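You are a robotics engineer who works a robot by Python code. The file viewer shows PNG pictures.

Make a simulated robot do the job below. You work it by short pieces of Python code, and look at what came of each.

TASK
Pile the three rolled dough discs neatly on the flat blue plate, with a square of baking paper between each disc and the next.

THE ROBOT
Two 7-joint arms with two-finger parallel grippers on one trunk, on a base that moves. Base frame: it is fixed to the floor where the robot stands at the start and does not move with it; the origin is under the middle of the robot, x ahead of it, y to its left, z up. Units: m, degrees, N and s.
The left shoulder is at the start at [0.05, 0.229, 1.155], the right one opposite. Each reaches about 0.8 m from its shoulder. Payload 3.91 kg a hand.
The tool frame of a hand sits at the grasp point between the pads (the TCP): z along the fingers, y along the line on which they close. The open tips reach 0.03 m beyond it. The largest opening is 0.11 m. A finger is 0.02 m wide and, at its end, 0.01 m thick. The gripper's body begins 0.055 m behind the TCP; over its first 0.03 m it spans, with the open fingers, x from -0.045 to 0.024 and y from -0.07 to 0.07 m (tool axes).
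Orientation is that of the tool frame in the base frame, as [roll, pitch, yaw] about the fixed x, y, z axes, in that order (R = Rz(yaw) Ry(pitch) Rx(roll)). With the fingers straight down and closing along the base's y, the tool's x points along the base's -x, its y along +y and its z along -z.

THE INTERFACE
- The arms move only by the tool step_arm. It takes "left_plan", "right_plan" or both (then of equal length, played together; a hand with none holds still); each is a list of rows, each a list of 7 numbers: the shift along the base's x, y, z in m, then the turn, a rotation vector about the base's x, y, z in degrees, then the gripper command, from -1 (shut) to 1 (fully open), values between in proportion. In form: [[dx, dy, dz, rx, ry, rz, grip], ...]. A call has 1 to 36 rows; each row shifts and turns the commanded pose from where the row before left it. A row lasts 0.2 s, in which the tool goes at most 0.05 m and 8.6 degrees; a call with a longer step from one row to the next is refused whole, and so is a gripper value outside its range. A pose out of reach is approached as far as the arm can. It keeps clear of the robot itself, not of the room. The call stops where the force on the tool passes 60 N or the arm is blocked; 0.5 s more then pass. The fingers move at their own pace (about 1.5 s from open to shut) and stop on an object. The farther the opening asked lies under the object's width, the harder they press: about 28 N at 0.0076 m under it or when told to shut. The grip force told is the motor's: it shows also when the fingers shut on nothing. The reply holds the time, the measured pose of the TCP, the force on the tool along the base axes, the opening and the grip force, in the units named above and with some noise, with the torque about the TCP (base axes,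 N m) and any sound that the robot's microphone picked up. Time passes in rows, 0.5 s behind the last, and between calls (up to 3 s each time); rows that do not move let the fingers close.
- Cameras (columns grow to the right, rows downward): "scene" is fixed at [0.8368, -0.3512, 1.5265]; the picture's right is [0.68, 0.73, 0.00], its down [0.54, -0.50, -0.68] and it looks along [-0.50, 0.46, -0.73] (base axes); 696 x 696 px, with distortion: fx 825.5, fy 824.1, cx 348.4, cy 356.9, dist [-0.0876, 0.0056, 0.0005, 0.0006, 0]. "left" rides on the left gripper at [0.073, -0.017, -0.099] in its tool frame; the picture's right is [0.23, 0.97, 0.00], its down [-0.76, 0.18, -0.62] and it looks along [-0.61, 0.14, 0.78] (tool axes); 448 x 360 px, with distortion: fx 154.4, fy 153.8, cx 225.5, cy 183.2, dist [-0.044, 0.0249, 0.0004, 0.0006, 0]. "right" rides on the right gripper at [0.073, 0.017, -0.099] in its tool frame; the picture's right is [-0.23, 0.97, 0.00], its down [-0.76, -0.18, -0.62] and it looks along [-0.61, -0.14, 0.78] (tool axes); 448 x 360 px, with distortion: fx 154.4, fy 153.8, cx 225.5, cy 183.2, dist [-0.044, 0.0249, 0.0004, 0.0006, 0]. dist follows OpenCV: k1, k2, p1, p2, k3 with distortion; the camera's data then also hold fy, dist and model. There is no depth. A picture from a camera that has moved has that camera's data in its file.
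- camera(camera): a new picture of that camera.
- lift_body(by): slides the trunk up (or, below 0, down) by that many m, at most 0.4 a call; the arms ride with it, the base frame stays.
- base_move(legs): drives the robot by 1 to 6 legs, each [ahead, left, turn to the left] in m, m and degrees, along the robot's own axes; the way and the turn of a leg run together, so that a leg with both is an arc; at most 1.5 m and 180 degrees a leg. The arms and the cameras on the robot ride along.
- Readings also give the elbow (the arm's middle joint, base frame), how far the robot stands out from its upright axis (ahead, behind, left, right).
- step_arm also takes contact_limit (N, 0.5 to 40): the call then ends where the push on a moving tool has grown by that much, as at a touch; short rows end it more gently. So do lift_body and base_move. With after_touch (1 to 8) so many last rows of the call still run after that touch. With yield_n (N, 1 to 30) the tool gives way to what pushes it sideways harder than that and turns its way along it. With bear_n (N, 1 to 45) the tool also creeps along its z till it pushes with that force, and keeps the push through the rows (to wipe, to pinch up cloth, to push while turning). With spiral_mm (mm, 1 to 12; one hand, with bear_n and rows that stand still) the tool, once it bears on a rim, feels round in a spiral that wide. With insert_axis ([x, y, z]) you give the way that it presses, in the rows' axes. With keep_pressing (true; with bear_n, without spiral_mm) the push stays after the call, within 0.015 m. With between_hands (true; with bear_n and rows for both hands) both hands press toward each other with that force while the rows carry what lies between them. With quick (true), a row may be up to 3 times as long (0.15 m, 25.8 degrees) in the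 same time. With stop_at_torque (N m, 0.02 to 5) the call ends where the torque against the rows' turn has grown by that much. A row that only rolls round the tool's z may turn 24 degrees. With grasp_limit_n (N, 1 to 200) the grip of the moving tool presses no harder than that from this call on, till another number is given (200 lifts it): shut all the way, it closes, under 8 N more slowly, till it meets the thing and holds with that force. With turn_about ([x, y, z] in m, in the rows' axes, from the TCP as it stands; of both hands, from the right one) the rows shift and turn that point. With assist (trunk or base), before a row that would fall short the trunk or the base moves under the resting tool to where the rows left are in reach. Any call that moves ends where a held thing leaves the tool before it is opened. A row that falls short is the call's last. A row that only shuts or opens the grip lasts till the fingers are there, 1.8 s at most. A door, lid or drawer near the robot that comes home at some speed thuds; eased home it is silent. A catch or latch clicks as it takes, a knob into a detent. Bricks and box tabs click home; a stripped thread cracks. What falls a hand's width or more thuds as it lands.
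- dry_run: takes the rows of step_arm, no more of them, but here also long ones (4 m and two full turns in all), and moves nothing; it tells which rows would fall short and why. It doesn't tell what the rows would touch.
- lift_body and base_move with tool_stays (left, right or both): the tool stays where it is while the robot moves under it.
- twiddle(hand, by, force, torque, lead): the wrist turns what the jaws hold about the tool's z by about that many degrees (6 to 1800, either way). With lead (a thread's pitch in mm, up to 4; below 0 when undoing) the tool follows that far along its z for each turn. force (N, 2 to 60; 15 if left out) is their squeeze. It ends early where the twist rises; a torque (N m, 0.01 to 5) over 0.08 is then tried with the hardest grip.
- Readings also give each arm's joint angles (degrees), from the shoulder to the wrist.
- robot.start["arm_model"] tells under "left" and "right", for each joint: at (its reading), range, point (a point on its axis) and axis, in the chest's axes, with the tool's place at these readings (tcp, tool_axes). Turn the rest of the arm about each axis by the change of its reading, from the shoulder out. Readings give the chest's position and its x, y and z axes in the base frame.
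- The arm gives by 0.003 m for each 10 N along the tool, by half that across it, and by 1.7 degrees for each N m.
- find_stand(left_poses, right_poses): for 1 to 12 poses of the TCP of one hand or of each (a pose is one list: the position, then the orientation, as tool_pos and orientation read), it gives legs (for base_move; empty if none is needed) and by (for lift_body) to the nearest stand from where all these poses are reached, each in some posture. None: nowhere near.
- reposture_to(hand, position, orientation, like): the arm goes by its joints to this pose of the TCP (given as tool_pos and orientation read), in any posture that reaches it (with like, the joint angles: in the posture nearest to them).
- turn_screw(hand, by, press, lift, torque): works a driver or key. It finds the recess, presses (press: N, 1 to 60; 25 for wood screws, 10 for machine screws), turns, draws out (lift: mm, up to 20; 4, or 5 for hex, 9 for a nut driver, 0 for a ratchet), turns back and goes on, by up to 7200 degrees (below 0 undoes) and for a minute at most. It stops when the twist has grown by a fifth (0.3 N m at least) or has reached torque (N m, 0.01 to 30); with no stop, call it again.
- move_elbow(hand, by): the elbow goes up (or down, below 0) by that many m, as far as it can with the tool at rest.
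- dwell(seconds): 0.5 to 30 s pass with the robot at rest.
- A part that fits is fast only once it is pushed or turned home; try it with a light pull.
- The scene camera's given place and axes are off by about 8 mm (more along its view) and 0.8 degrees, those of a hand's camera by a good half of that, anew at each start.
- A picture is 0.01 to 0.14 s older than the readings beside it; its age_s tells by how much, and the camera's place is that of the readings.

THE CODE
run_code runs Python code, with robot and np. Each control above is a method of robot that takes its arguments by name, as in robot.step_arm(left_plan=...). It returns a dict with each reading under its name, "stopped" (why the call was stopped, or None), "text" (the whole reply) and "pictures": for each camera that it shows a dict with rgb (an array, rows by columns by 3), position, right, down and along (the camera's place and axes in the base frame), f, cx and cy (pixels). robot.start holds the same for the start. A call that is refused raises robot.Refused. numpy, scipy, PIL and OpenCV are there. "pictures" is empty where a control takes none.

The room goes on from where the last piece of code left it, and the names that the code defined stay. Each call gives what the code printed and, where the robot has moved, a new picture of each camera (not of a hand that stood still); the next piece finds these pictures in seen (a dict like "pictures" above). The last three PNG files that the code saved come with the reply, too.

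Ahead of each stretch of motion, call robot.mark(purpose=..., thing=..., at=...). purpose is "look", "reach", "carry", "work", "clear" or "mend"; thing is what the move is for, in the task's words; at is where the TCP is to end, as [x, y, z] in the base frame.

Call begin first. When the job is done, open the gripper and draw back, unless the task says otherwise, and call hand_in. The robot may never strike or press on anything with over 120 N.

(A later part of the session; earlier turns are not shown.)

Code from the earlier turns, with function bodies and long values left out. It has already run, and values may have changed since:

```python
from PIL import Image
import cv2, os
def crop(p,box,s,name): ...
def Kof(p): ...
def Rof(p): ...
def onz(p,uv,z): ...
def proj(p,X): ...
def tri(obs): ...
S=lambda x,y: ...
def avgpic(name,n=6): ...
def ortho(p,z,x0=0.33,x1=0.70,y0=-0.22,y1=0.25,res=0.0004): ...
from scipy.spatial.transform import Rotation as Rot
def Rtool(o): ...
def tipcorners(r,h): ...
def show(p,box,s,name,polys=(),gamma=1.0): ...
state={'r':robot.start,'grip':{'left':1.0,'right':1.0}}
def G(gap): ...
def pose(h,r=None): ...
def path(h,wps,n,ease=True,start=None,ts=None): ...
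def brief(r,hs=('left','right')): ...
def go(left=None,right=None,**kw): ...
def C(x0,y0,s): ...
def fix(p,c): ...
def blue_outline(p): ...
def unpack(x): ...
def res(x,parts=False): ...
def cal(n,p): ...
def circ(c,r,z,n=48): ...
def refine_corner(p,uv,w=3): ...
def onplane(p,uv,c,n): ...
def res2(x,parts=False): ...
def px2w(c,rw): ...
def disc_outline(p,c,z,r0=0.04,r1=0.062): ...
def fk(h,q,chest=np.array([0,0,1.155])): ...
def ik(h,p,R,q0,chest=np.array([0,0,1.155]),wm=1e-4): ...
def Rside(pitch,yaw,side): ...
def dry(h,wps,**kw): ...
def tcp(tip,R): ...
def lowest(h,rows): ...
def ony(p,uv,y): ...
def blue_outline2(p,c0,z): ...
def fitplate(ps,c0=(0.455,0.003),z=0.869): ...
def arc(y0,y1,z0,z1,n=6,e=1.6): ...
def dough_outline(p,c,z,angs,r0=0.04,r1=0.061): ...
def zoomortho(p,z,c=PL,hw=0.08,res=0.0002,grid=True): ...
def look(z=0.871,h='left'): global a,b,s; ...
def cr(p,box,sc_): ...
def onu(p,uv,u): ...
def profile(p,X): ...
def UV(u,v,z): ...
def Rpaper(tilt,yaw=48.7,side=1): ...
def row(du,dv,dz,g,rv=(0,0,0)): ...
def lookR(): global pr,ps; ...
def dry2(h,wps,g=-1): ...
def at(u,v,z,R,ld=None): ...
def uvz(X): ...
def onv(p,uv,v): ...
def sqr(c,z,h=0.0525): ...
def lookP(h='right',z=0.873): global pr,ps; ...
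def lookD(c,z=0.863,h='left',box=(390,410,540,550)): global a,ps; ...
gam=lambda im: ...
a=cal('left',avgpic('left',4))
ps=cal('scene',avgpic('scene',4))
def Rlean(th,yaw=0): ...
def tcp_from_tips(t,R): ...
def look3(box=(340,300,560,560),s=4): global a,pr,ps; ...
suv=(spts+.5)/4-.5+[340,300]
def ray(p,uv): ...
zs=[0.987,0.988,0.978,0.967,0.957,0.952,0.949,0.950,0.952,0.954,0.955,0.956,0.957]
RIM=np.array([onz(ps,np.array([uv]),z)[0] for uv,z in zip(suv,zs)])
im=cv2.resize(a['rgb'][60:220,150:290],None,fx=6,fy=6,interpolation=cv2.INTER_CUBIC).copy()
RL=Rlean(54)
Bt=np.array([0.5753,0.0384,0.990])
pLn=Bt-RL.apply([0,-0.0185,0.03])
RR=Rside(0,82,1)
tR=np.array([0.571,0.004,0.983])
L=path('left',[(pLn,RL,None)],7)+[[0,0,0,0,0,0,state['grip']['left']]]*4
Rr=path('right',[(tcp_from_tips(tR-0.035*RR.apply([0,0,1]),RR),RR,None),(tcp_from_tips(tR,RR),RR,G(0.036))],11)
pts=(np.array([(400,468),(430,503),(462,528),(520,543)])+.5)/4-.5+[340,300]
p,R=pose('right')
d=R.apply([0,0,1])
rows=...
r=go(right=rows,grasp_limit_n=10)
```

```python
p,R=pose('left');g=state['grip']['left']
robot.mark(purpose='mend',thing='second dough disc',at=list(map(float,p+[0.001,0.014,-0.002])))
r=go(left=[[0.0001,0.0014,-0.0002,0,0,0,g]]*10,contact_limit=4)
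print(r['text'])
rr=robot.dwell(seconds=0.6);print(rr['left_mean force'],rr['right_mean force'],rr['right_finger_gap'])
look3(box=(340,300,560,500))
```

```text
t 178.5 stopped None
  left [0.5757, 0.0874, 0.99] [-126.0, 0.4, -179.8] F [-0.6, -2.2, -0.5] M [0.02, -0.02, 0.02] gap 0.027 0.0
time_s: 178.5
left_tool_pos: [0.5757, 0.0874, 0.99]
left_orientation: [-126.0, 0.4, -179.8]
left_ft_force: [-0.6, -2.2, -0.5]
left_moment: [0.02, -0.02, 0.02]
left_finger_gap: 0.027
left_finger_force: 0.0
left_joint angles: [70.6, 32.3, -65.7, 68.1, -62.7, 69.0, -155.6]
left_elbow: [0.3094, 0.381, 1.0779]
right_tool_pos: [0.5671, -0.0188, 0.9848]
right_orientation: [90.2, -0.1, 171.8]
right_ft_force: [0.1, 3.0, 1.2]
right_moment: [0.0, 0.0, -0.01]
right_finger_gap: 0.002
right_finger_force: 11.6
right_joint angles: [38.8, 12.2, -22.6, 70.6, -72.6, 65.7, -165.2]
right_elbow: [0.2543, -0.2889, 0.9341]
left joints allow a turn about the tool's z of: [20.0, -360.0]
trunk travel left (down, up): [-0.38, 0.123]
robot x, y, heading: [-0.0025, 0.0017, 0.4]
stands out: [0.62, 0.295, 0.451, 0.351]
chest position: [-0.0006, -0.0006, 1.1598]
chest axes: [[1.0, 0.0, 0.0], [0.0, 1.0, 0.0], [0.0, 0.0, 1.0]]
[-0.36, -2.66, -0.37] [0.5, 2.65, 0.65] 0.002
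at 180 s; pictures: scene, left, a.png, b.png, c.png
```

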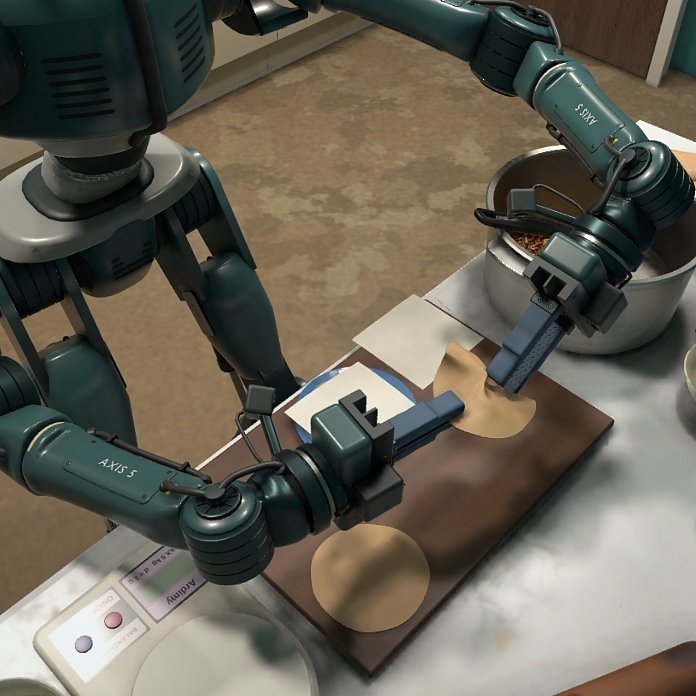

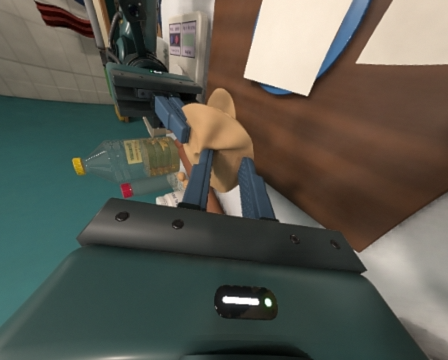

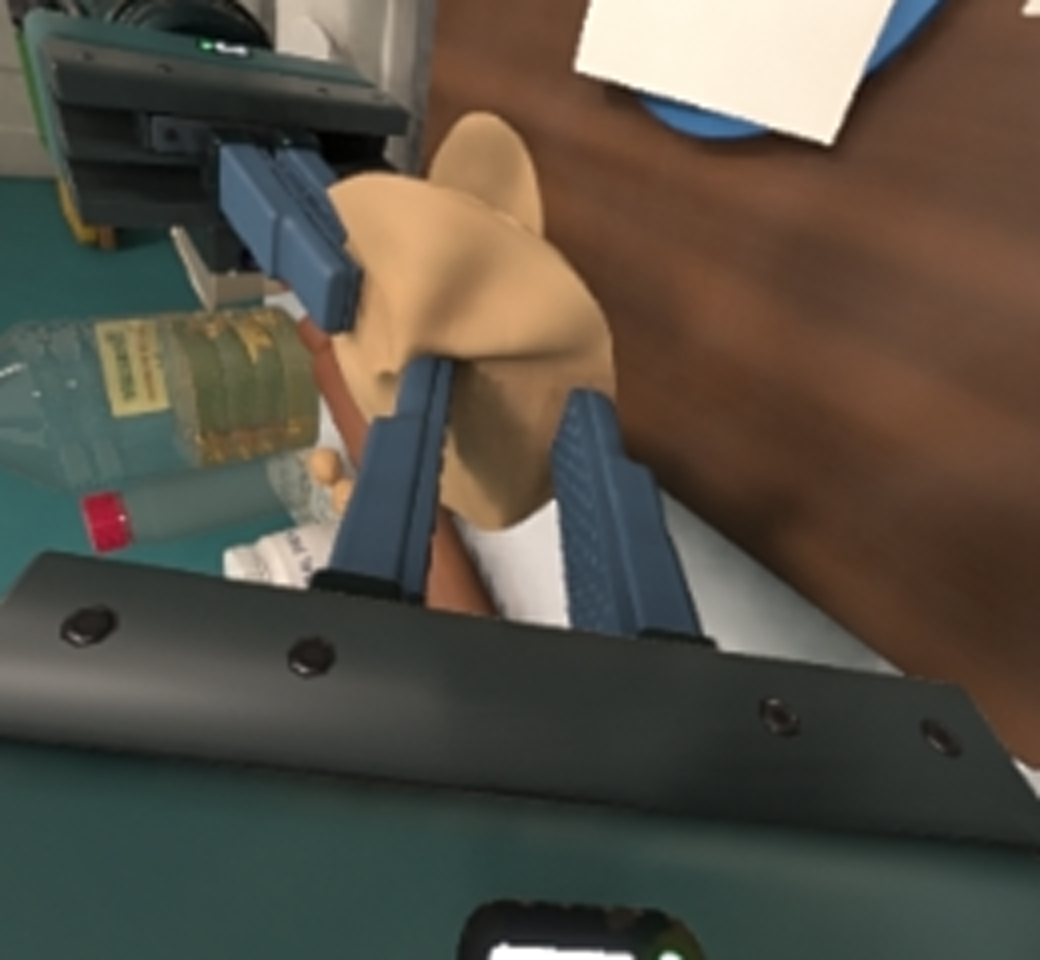

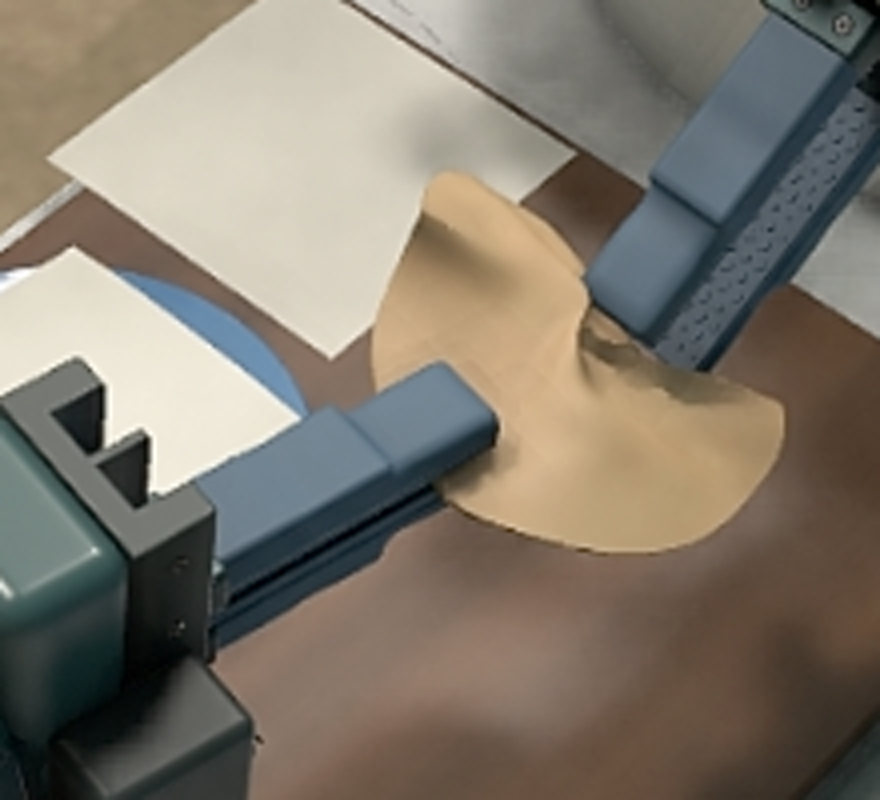

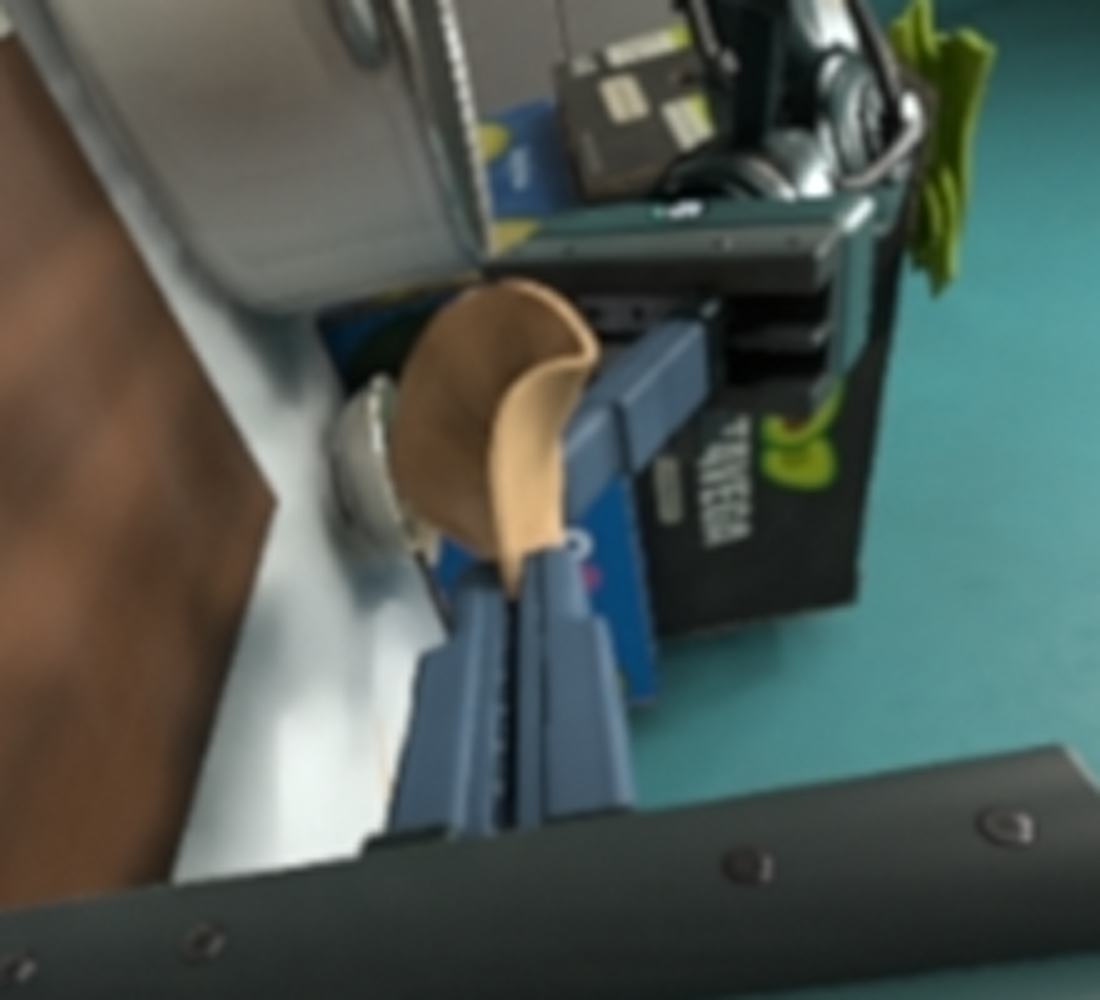

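```python
show(avgpic('scene',6),(460,350,530,420),14,'d.png',[],0.8)
r=go(left=[[0.0001,0.001,0.0,0,0,0,g]]*8,contact_limit=4)
rr=robot.dwell(seconds=0.6);print(rr['left_mean force'],rr['right_mean force'],rr['right_finger_gap'])
look3(box=(420,320,560,460),s=7)
```

```text
t 185.2 stopped None
  left [0.575, 0.0933, 0.9916] [-126.0, 0.3, -180.0] F [-0.6, -3.9, -1.8] M [0.06, -0.02, 0.0] gap 0.0274 0.1
[-0.46, -4.75, -1.23] [0.37, 4.84, 1.18] 0.002
at 186 s; pictures: scene, left, a.png, b.png, c.png
```

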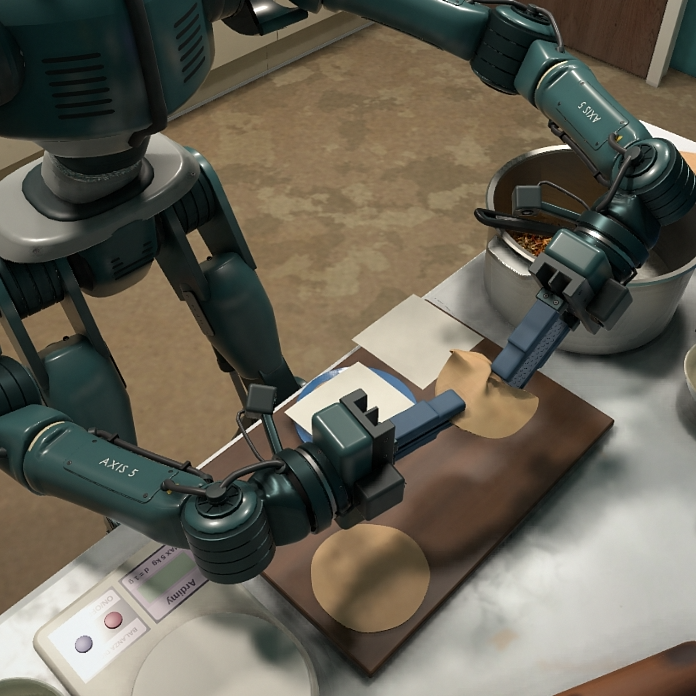

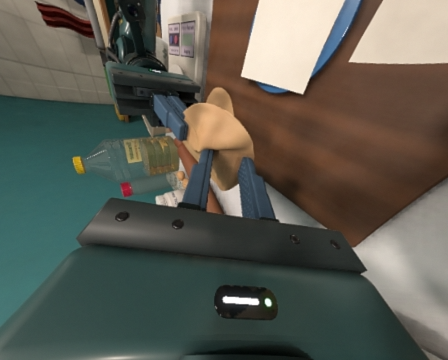

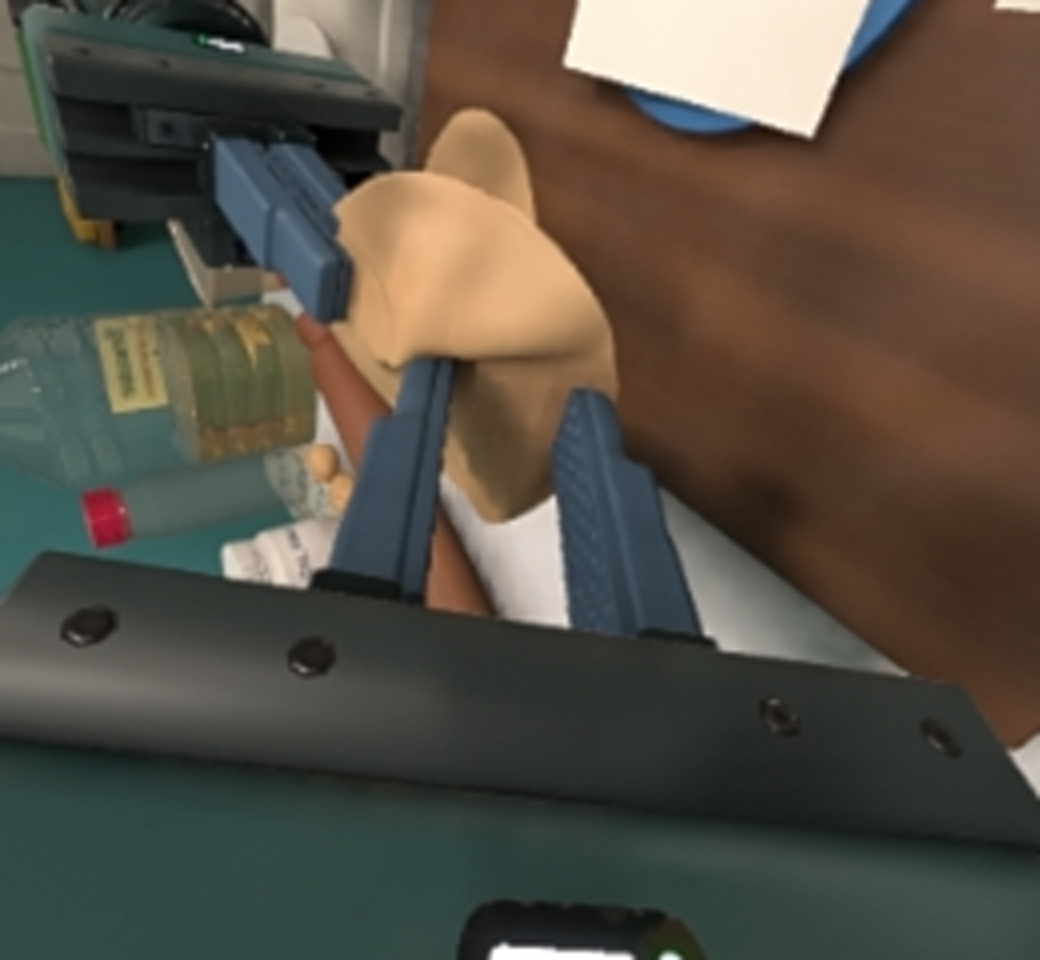

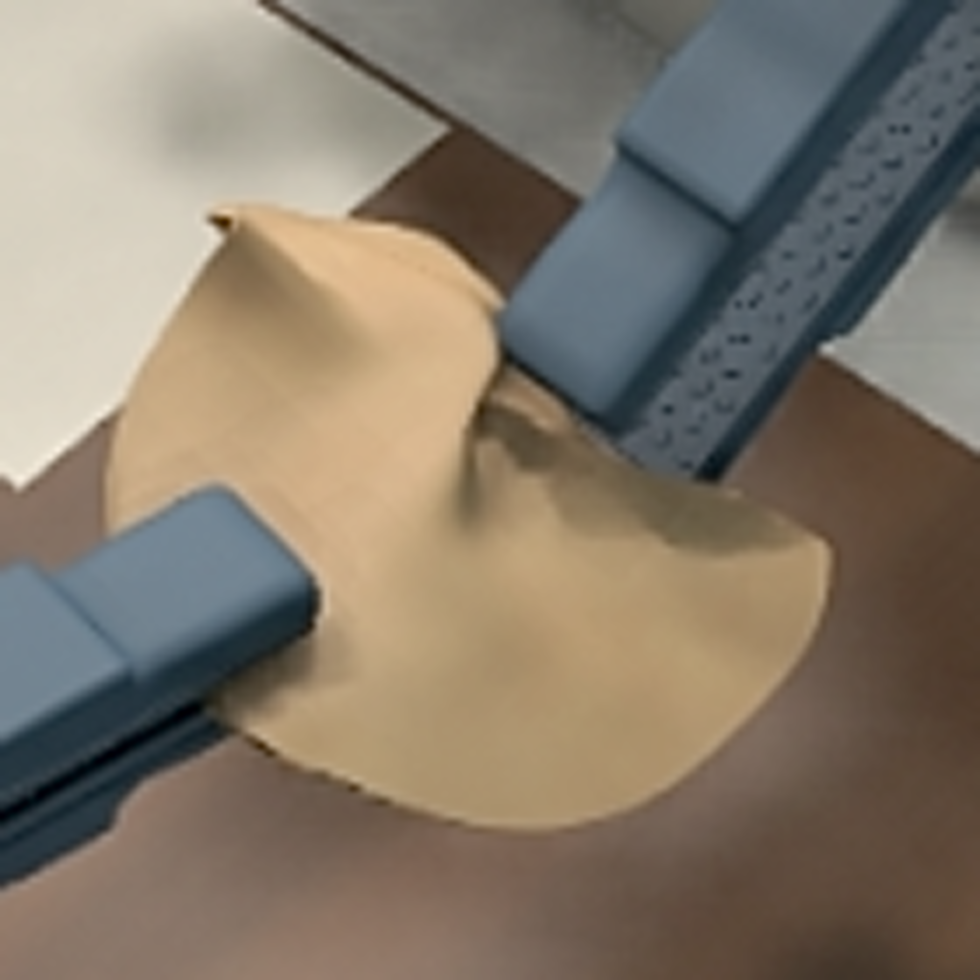

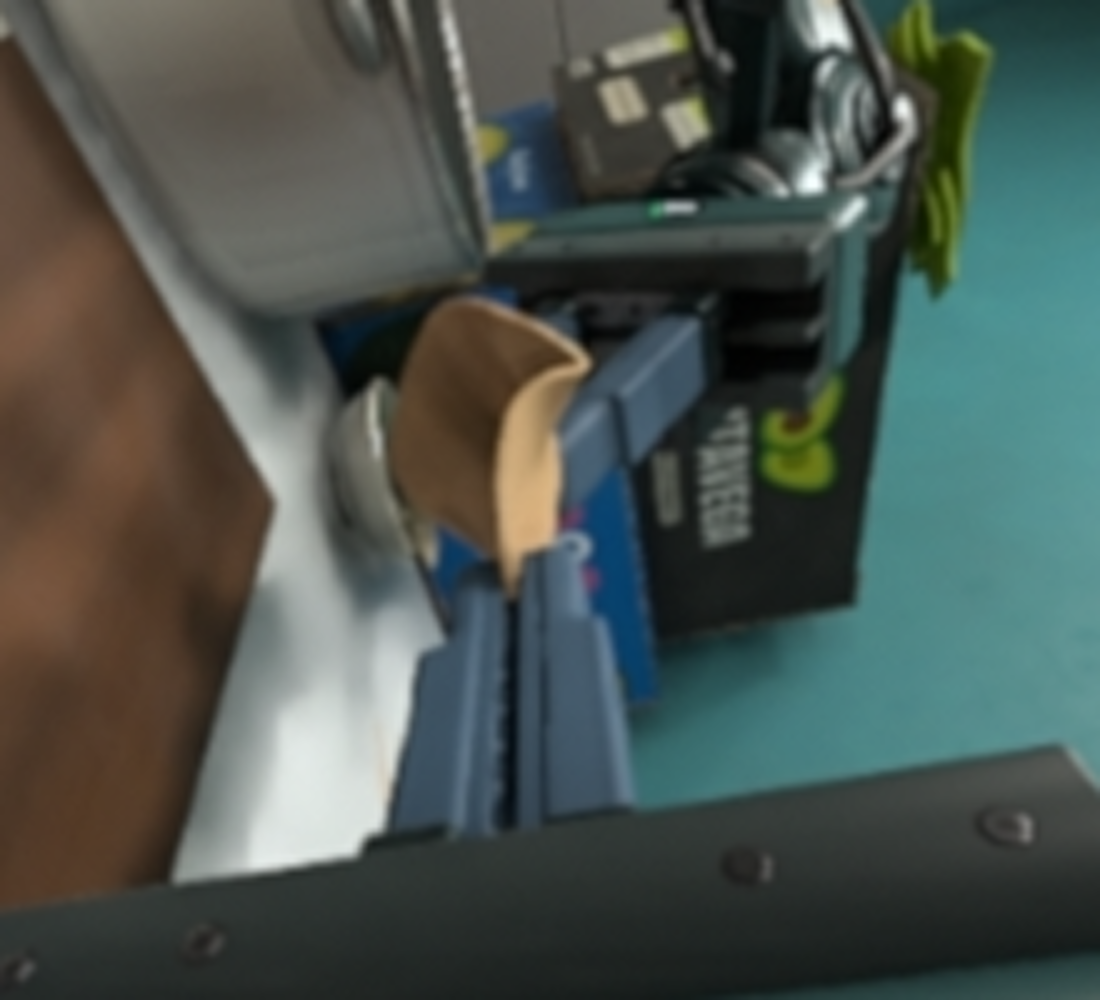

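```python
s8=cal('scene',avgpic('scene',10));a8=cal('left',avgpic('left',10));r8=cal('right',avgpic('right',8))
def fingerbox(h,sgn,r=None,L=0.03):
    p,R=pose(h,r);gap=(r or state['r'])[h+'_finger_gap']
    return [p+R.apply(np.array([[-0.01,sgn*gap/2,z],[0.01,sgn*gap/2,z],[0.01,sgn*(gap/2+0.01),z],[-0.01,sgn*(gap/2+0.01),z]])) for z in (0.03,)]
show(s8,(465,350,535,410),16,'a.png',fingerbox('left',1)+fingerbox('left',-1),0.8)
show(a8,(175,120,265,190),13,'b.png',fingerbox('left',1)+fingerbox('left',-1),1.0)
show(r8,(190,90,260,160),14,'c.png',fingerbox('left',1)+fingerbox('left',-1),1.0)
```

```text
at 191 s; pictures: a.png, b.png, c.png
```

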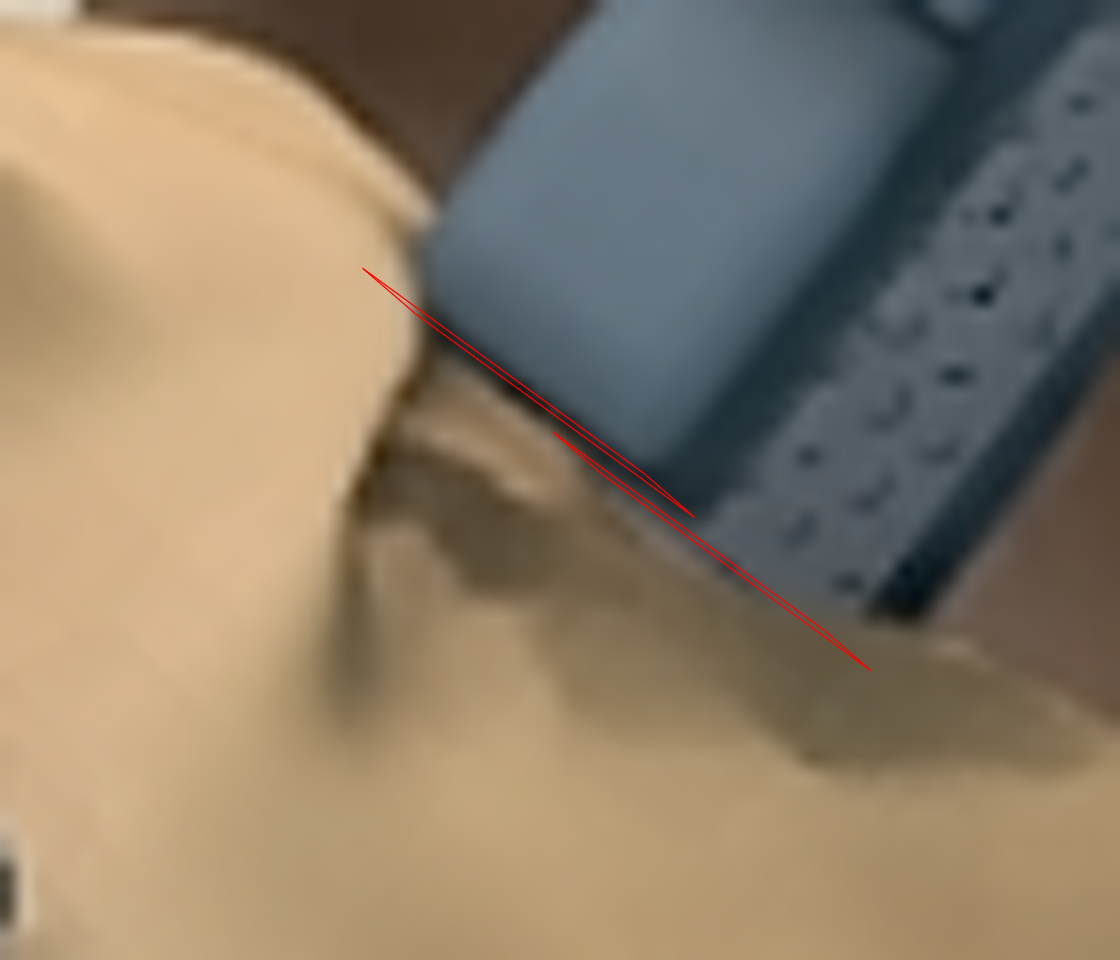

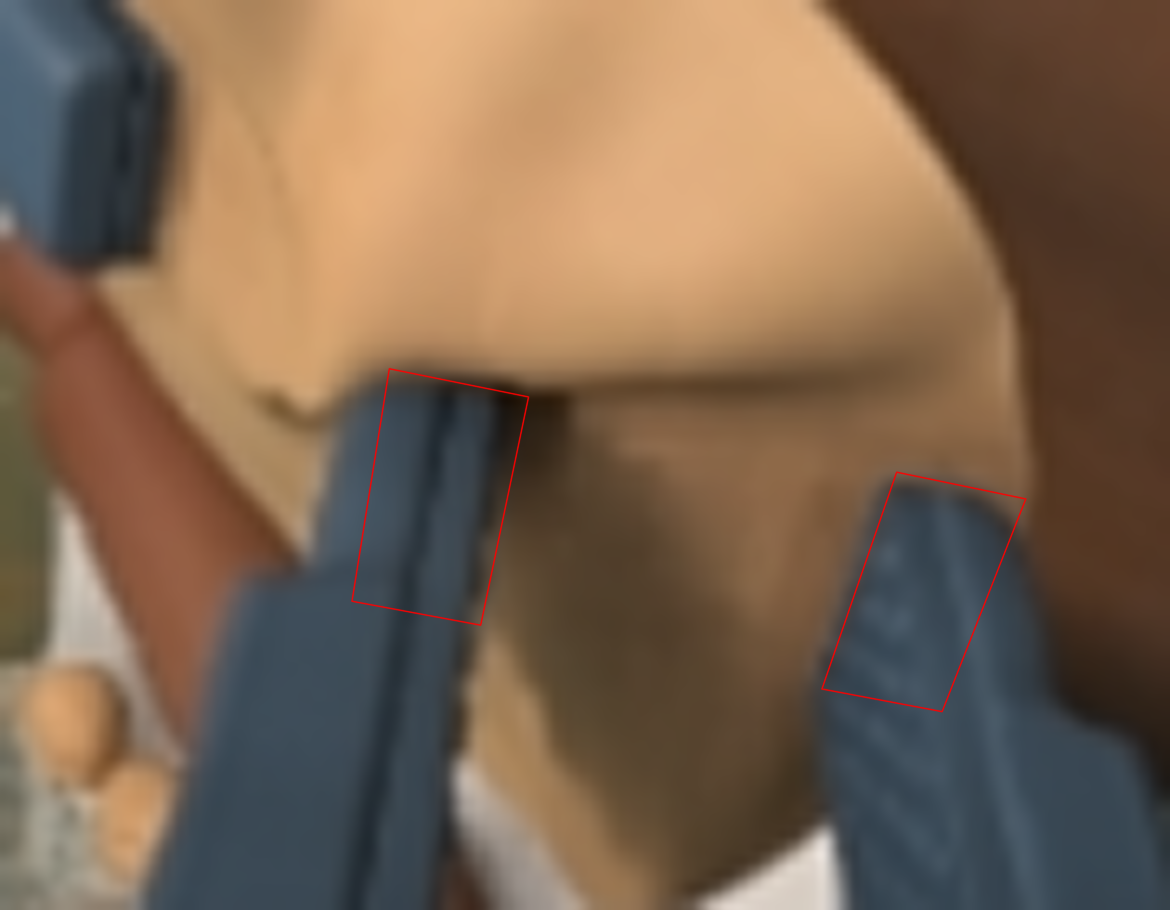

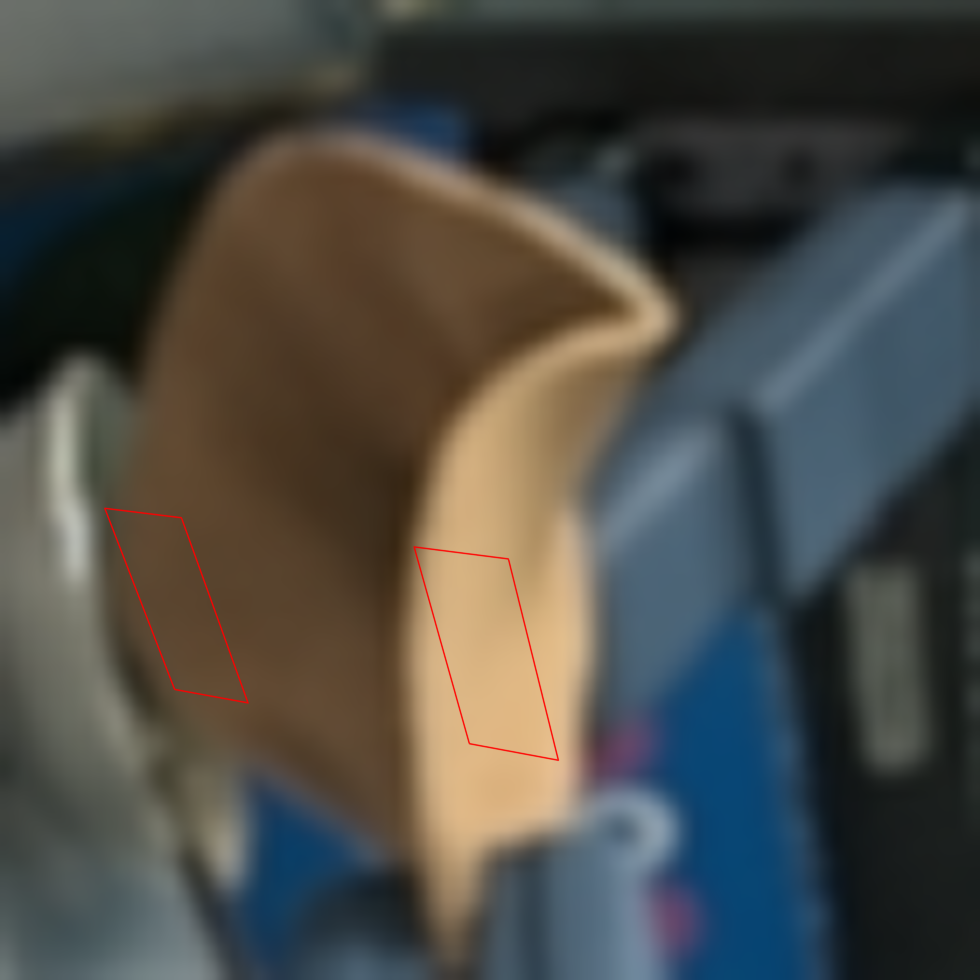

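```python
rr=robot.dwell(seconds=0.5);print(rr['left_mean force'],rr['right_mean force'])
r=go(left=[[0.0,0.001,0.0001,0,0,0,g]]*8,contact_limit=3.5)
print(r['right_tool_pos'])
rr=robot.dwell(seconds=0.5);print(rr['left_mean force'],rr['right_mean force'],rr['right_finger_gap'],rr['left_finger_gap'])
look3(box=(420,320,560,460),s=7)
```

```text
[-0.76, -4.49, -1.28] [0.16, 4.73, 1.23]
t 196.0 stopped None
  left [0.5759, 0.0988, 0.9938] [-125.9, 0.5, 179.9] F [-0.3, -7.8, -1.3] M [0.09, 0.03, 0.0] gap 0.027 0.2
[0.5664, -0.0165, 0.9858]
[-0.42, -7.42, -1.54] [0.64, 7.87, 1.38] 0.002 0.027
at 197 s; pictures: scene, left, a.png, b.png, c.png
```

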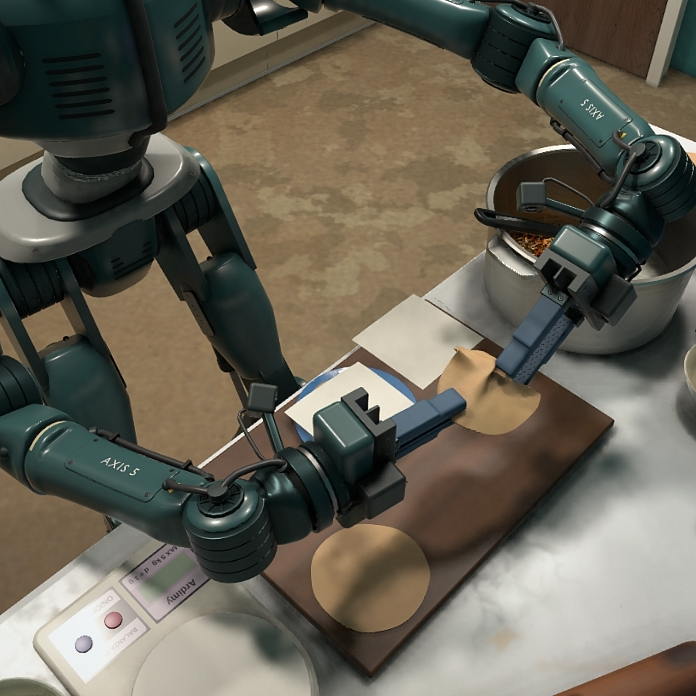

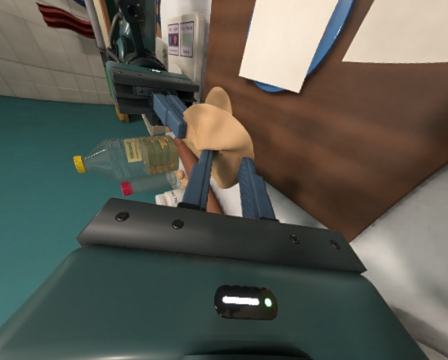

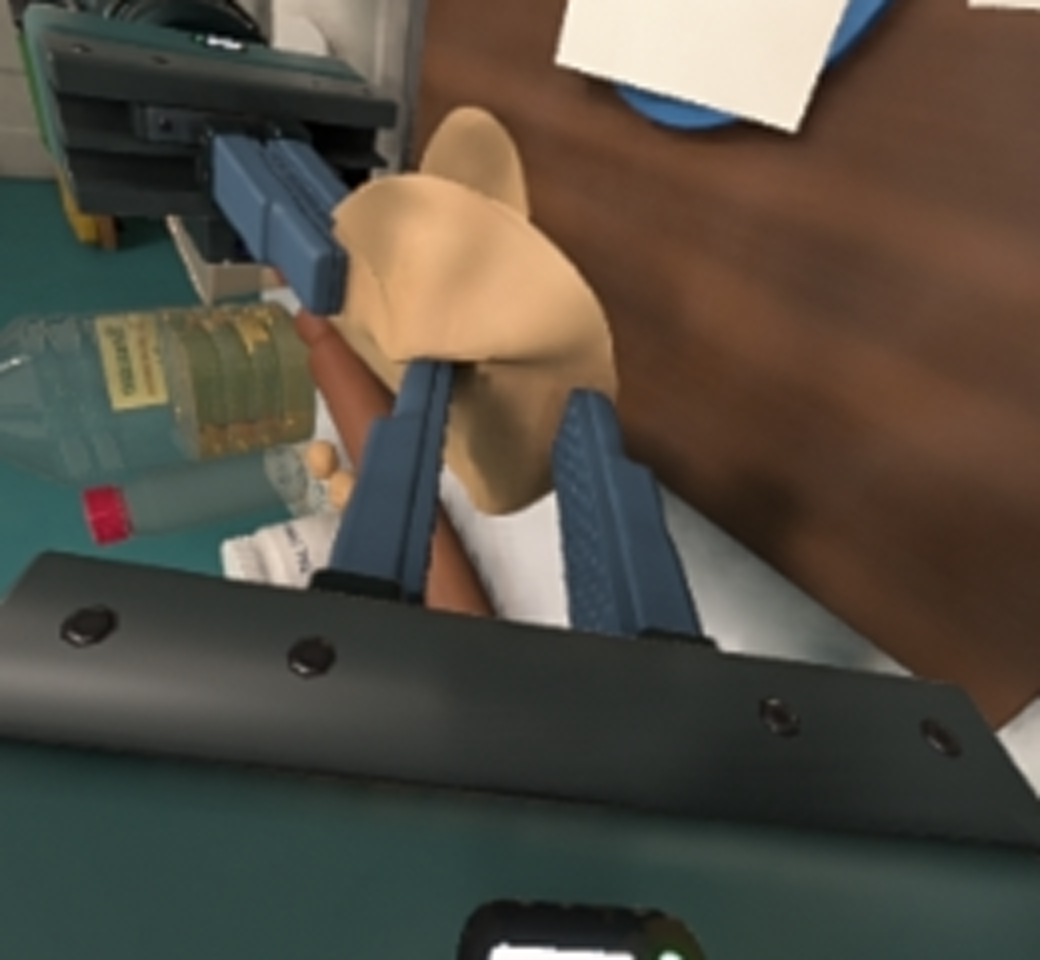

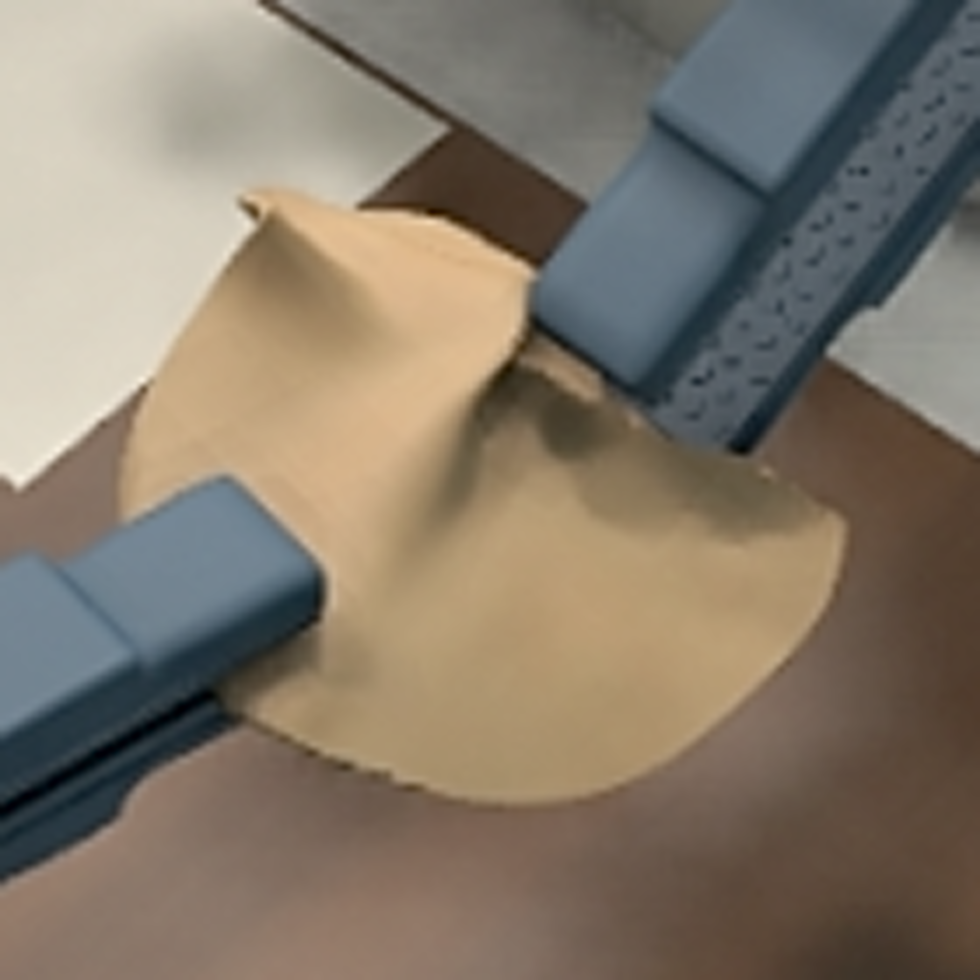

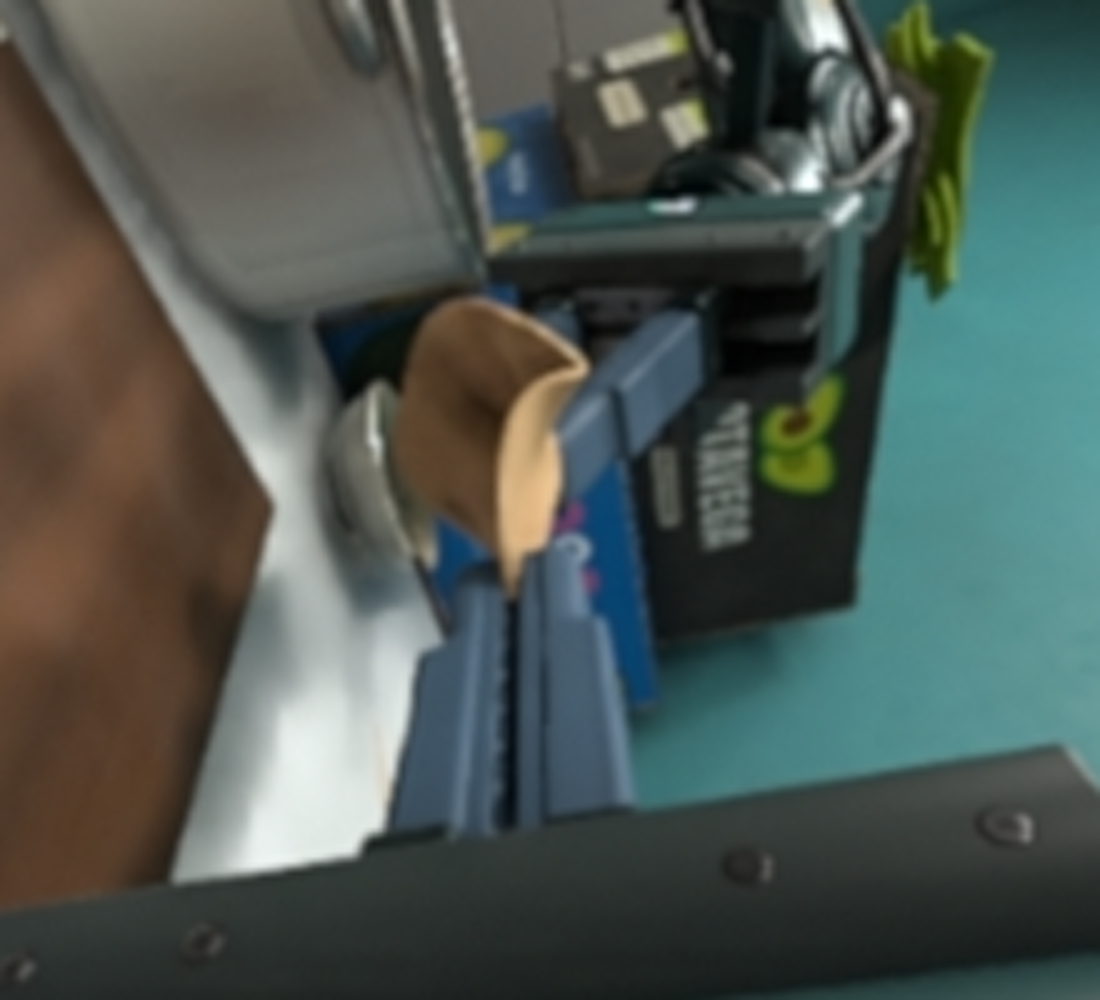

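```python
p,R=pose('left');S=p+R.apply([0.010,-0.0135-0.005,0.027]);print(S)
pR,RRn=pose('right');print(pR)
rows=[[0,0,0,0,0,-3.5,-1]]*10
end=S+Rot.from_euler('z',-35,degrees=True).apply(pR-S)
print(dry2('right',[(end,Rot.from_euler('z',-35,degrees=True)*RRn)]))
robot.mark(purpose='mend',thing='second dough disc',at=list(map(float,end)))
r=go(right=rows,turn_about=list(map(float,S-pR)),contact_limit=4)
rr=robot.dwell(seconds=0.5);print(rr['left_mean force'],rr['right_mean force'],rr['right_finger_gap'],rr['left_finger_gap'])
look3(box=(420,320,560,460),s=7)
```

```text
[0.5659 0.0661 0.9929]
[ 0.5664 -0.0165  0.9858]
every row is in reach
t 199.2 stopped stopped in row 10 (right hand): the force on the tool changed by as much as was asked; the commanded pose now lies on the row's line, as far along as the tool got
  right [0.528, -0.0053, 0.9853] [90.0, -0.1, 141.4] F [2.3, 4.0, 1.2] M [0.02, -0.04, -0.01] gap 0.002 11.0
[-2.35, -3.85, -0.88] [2.6, 4.42, 0.37] 0.002 0.0271
at 200 s; pictures: scene, right, left, a.png, b.png, c.png
```

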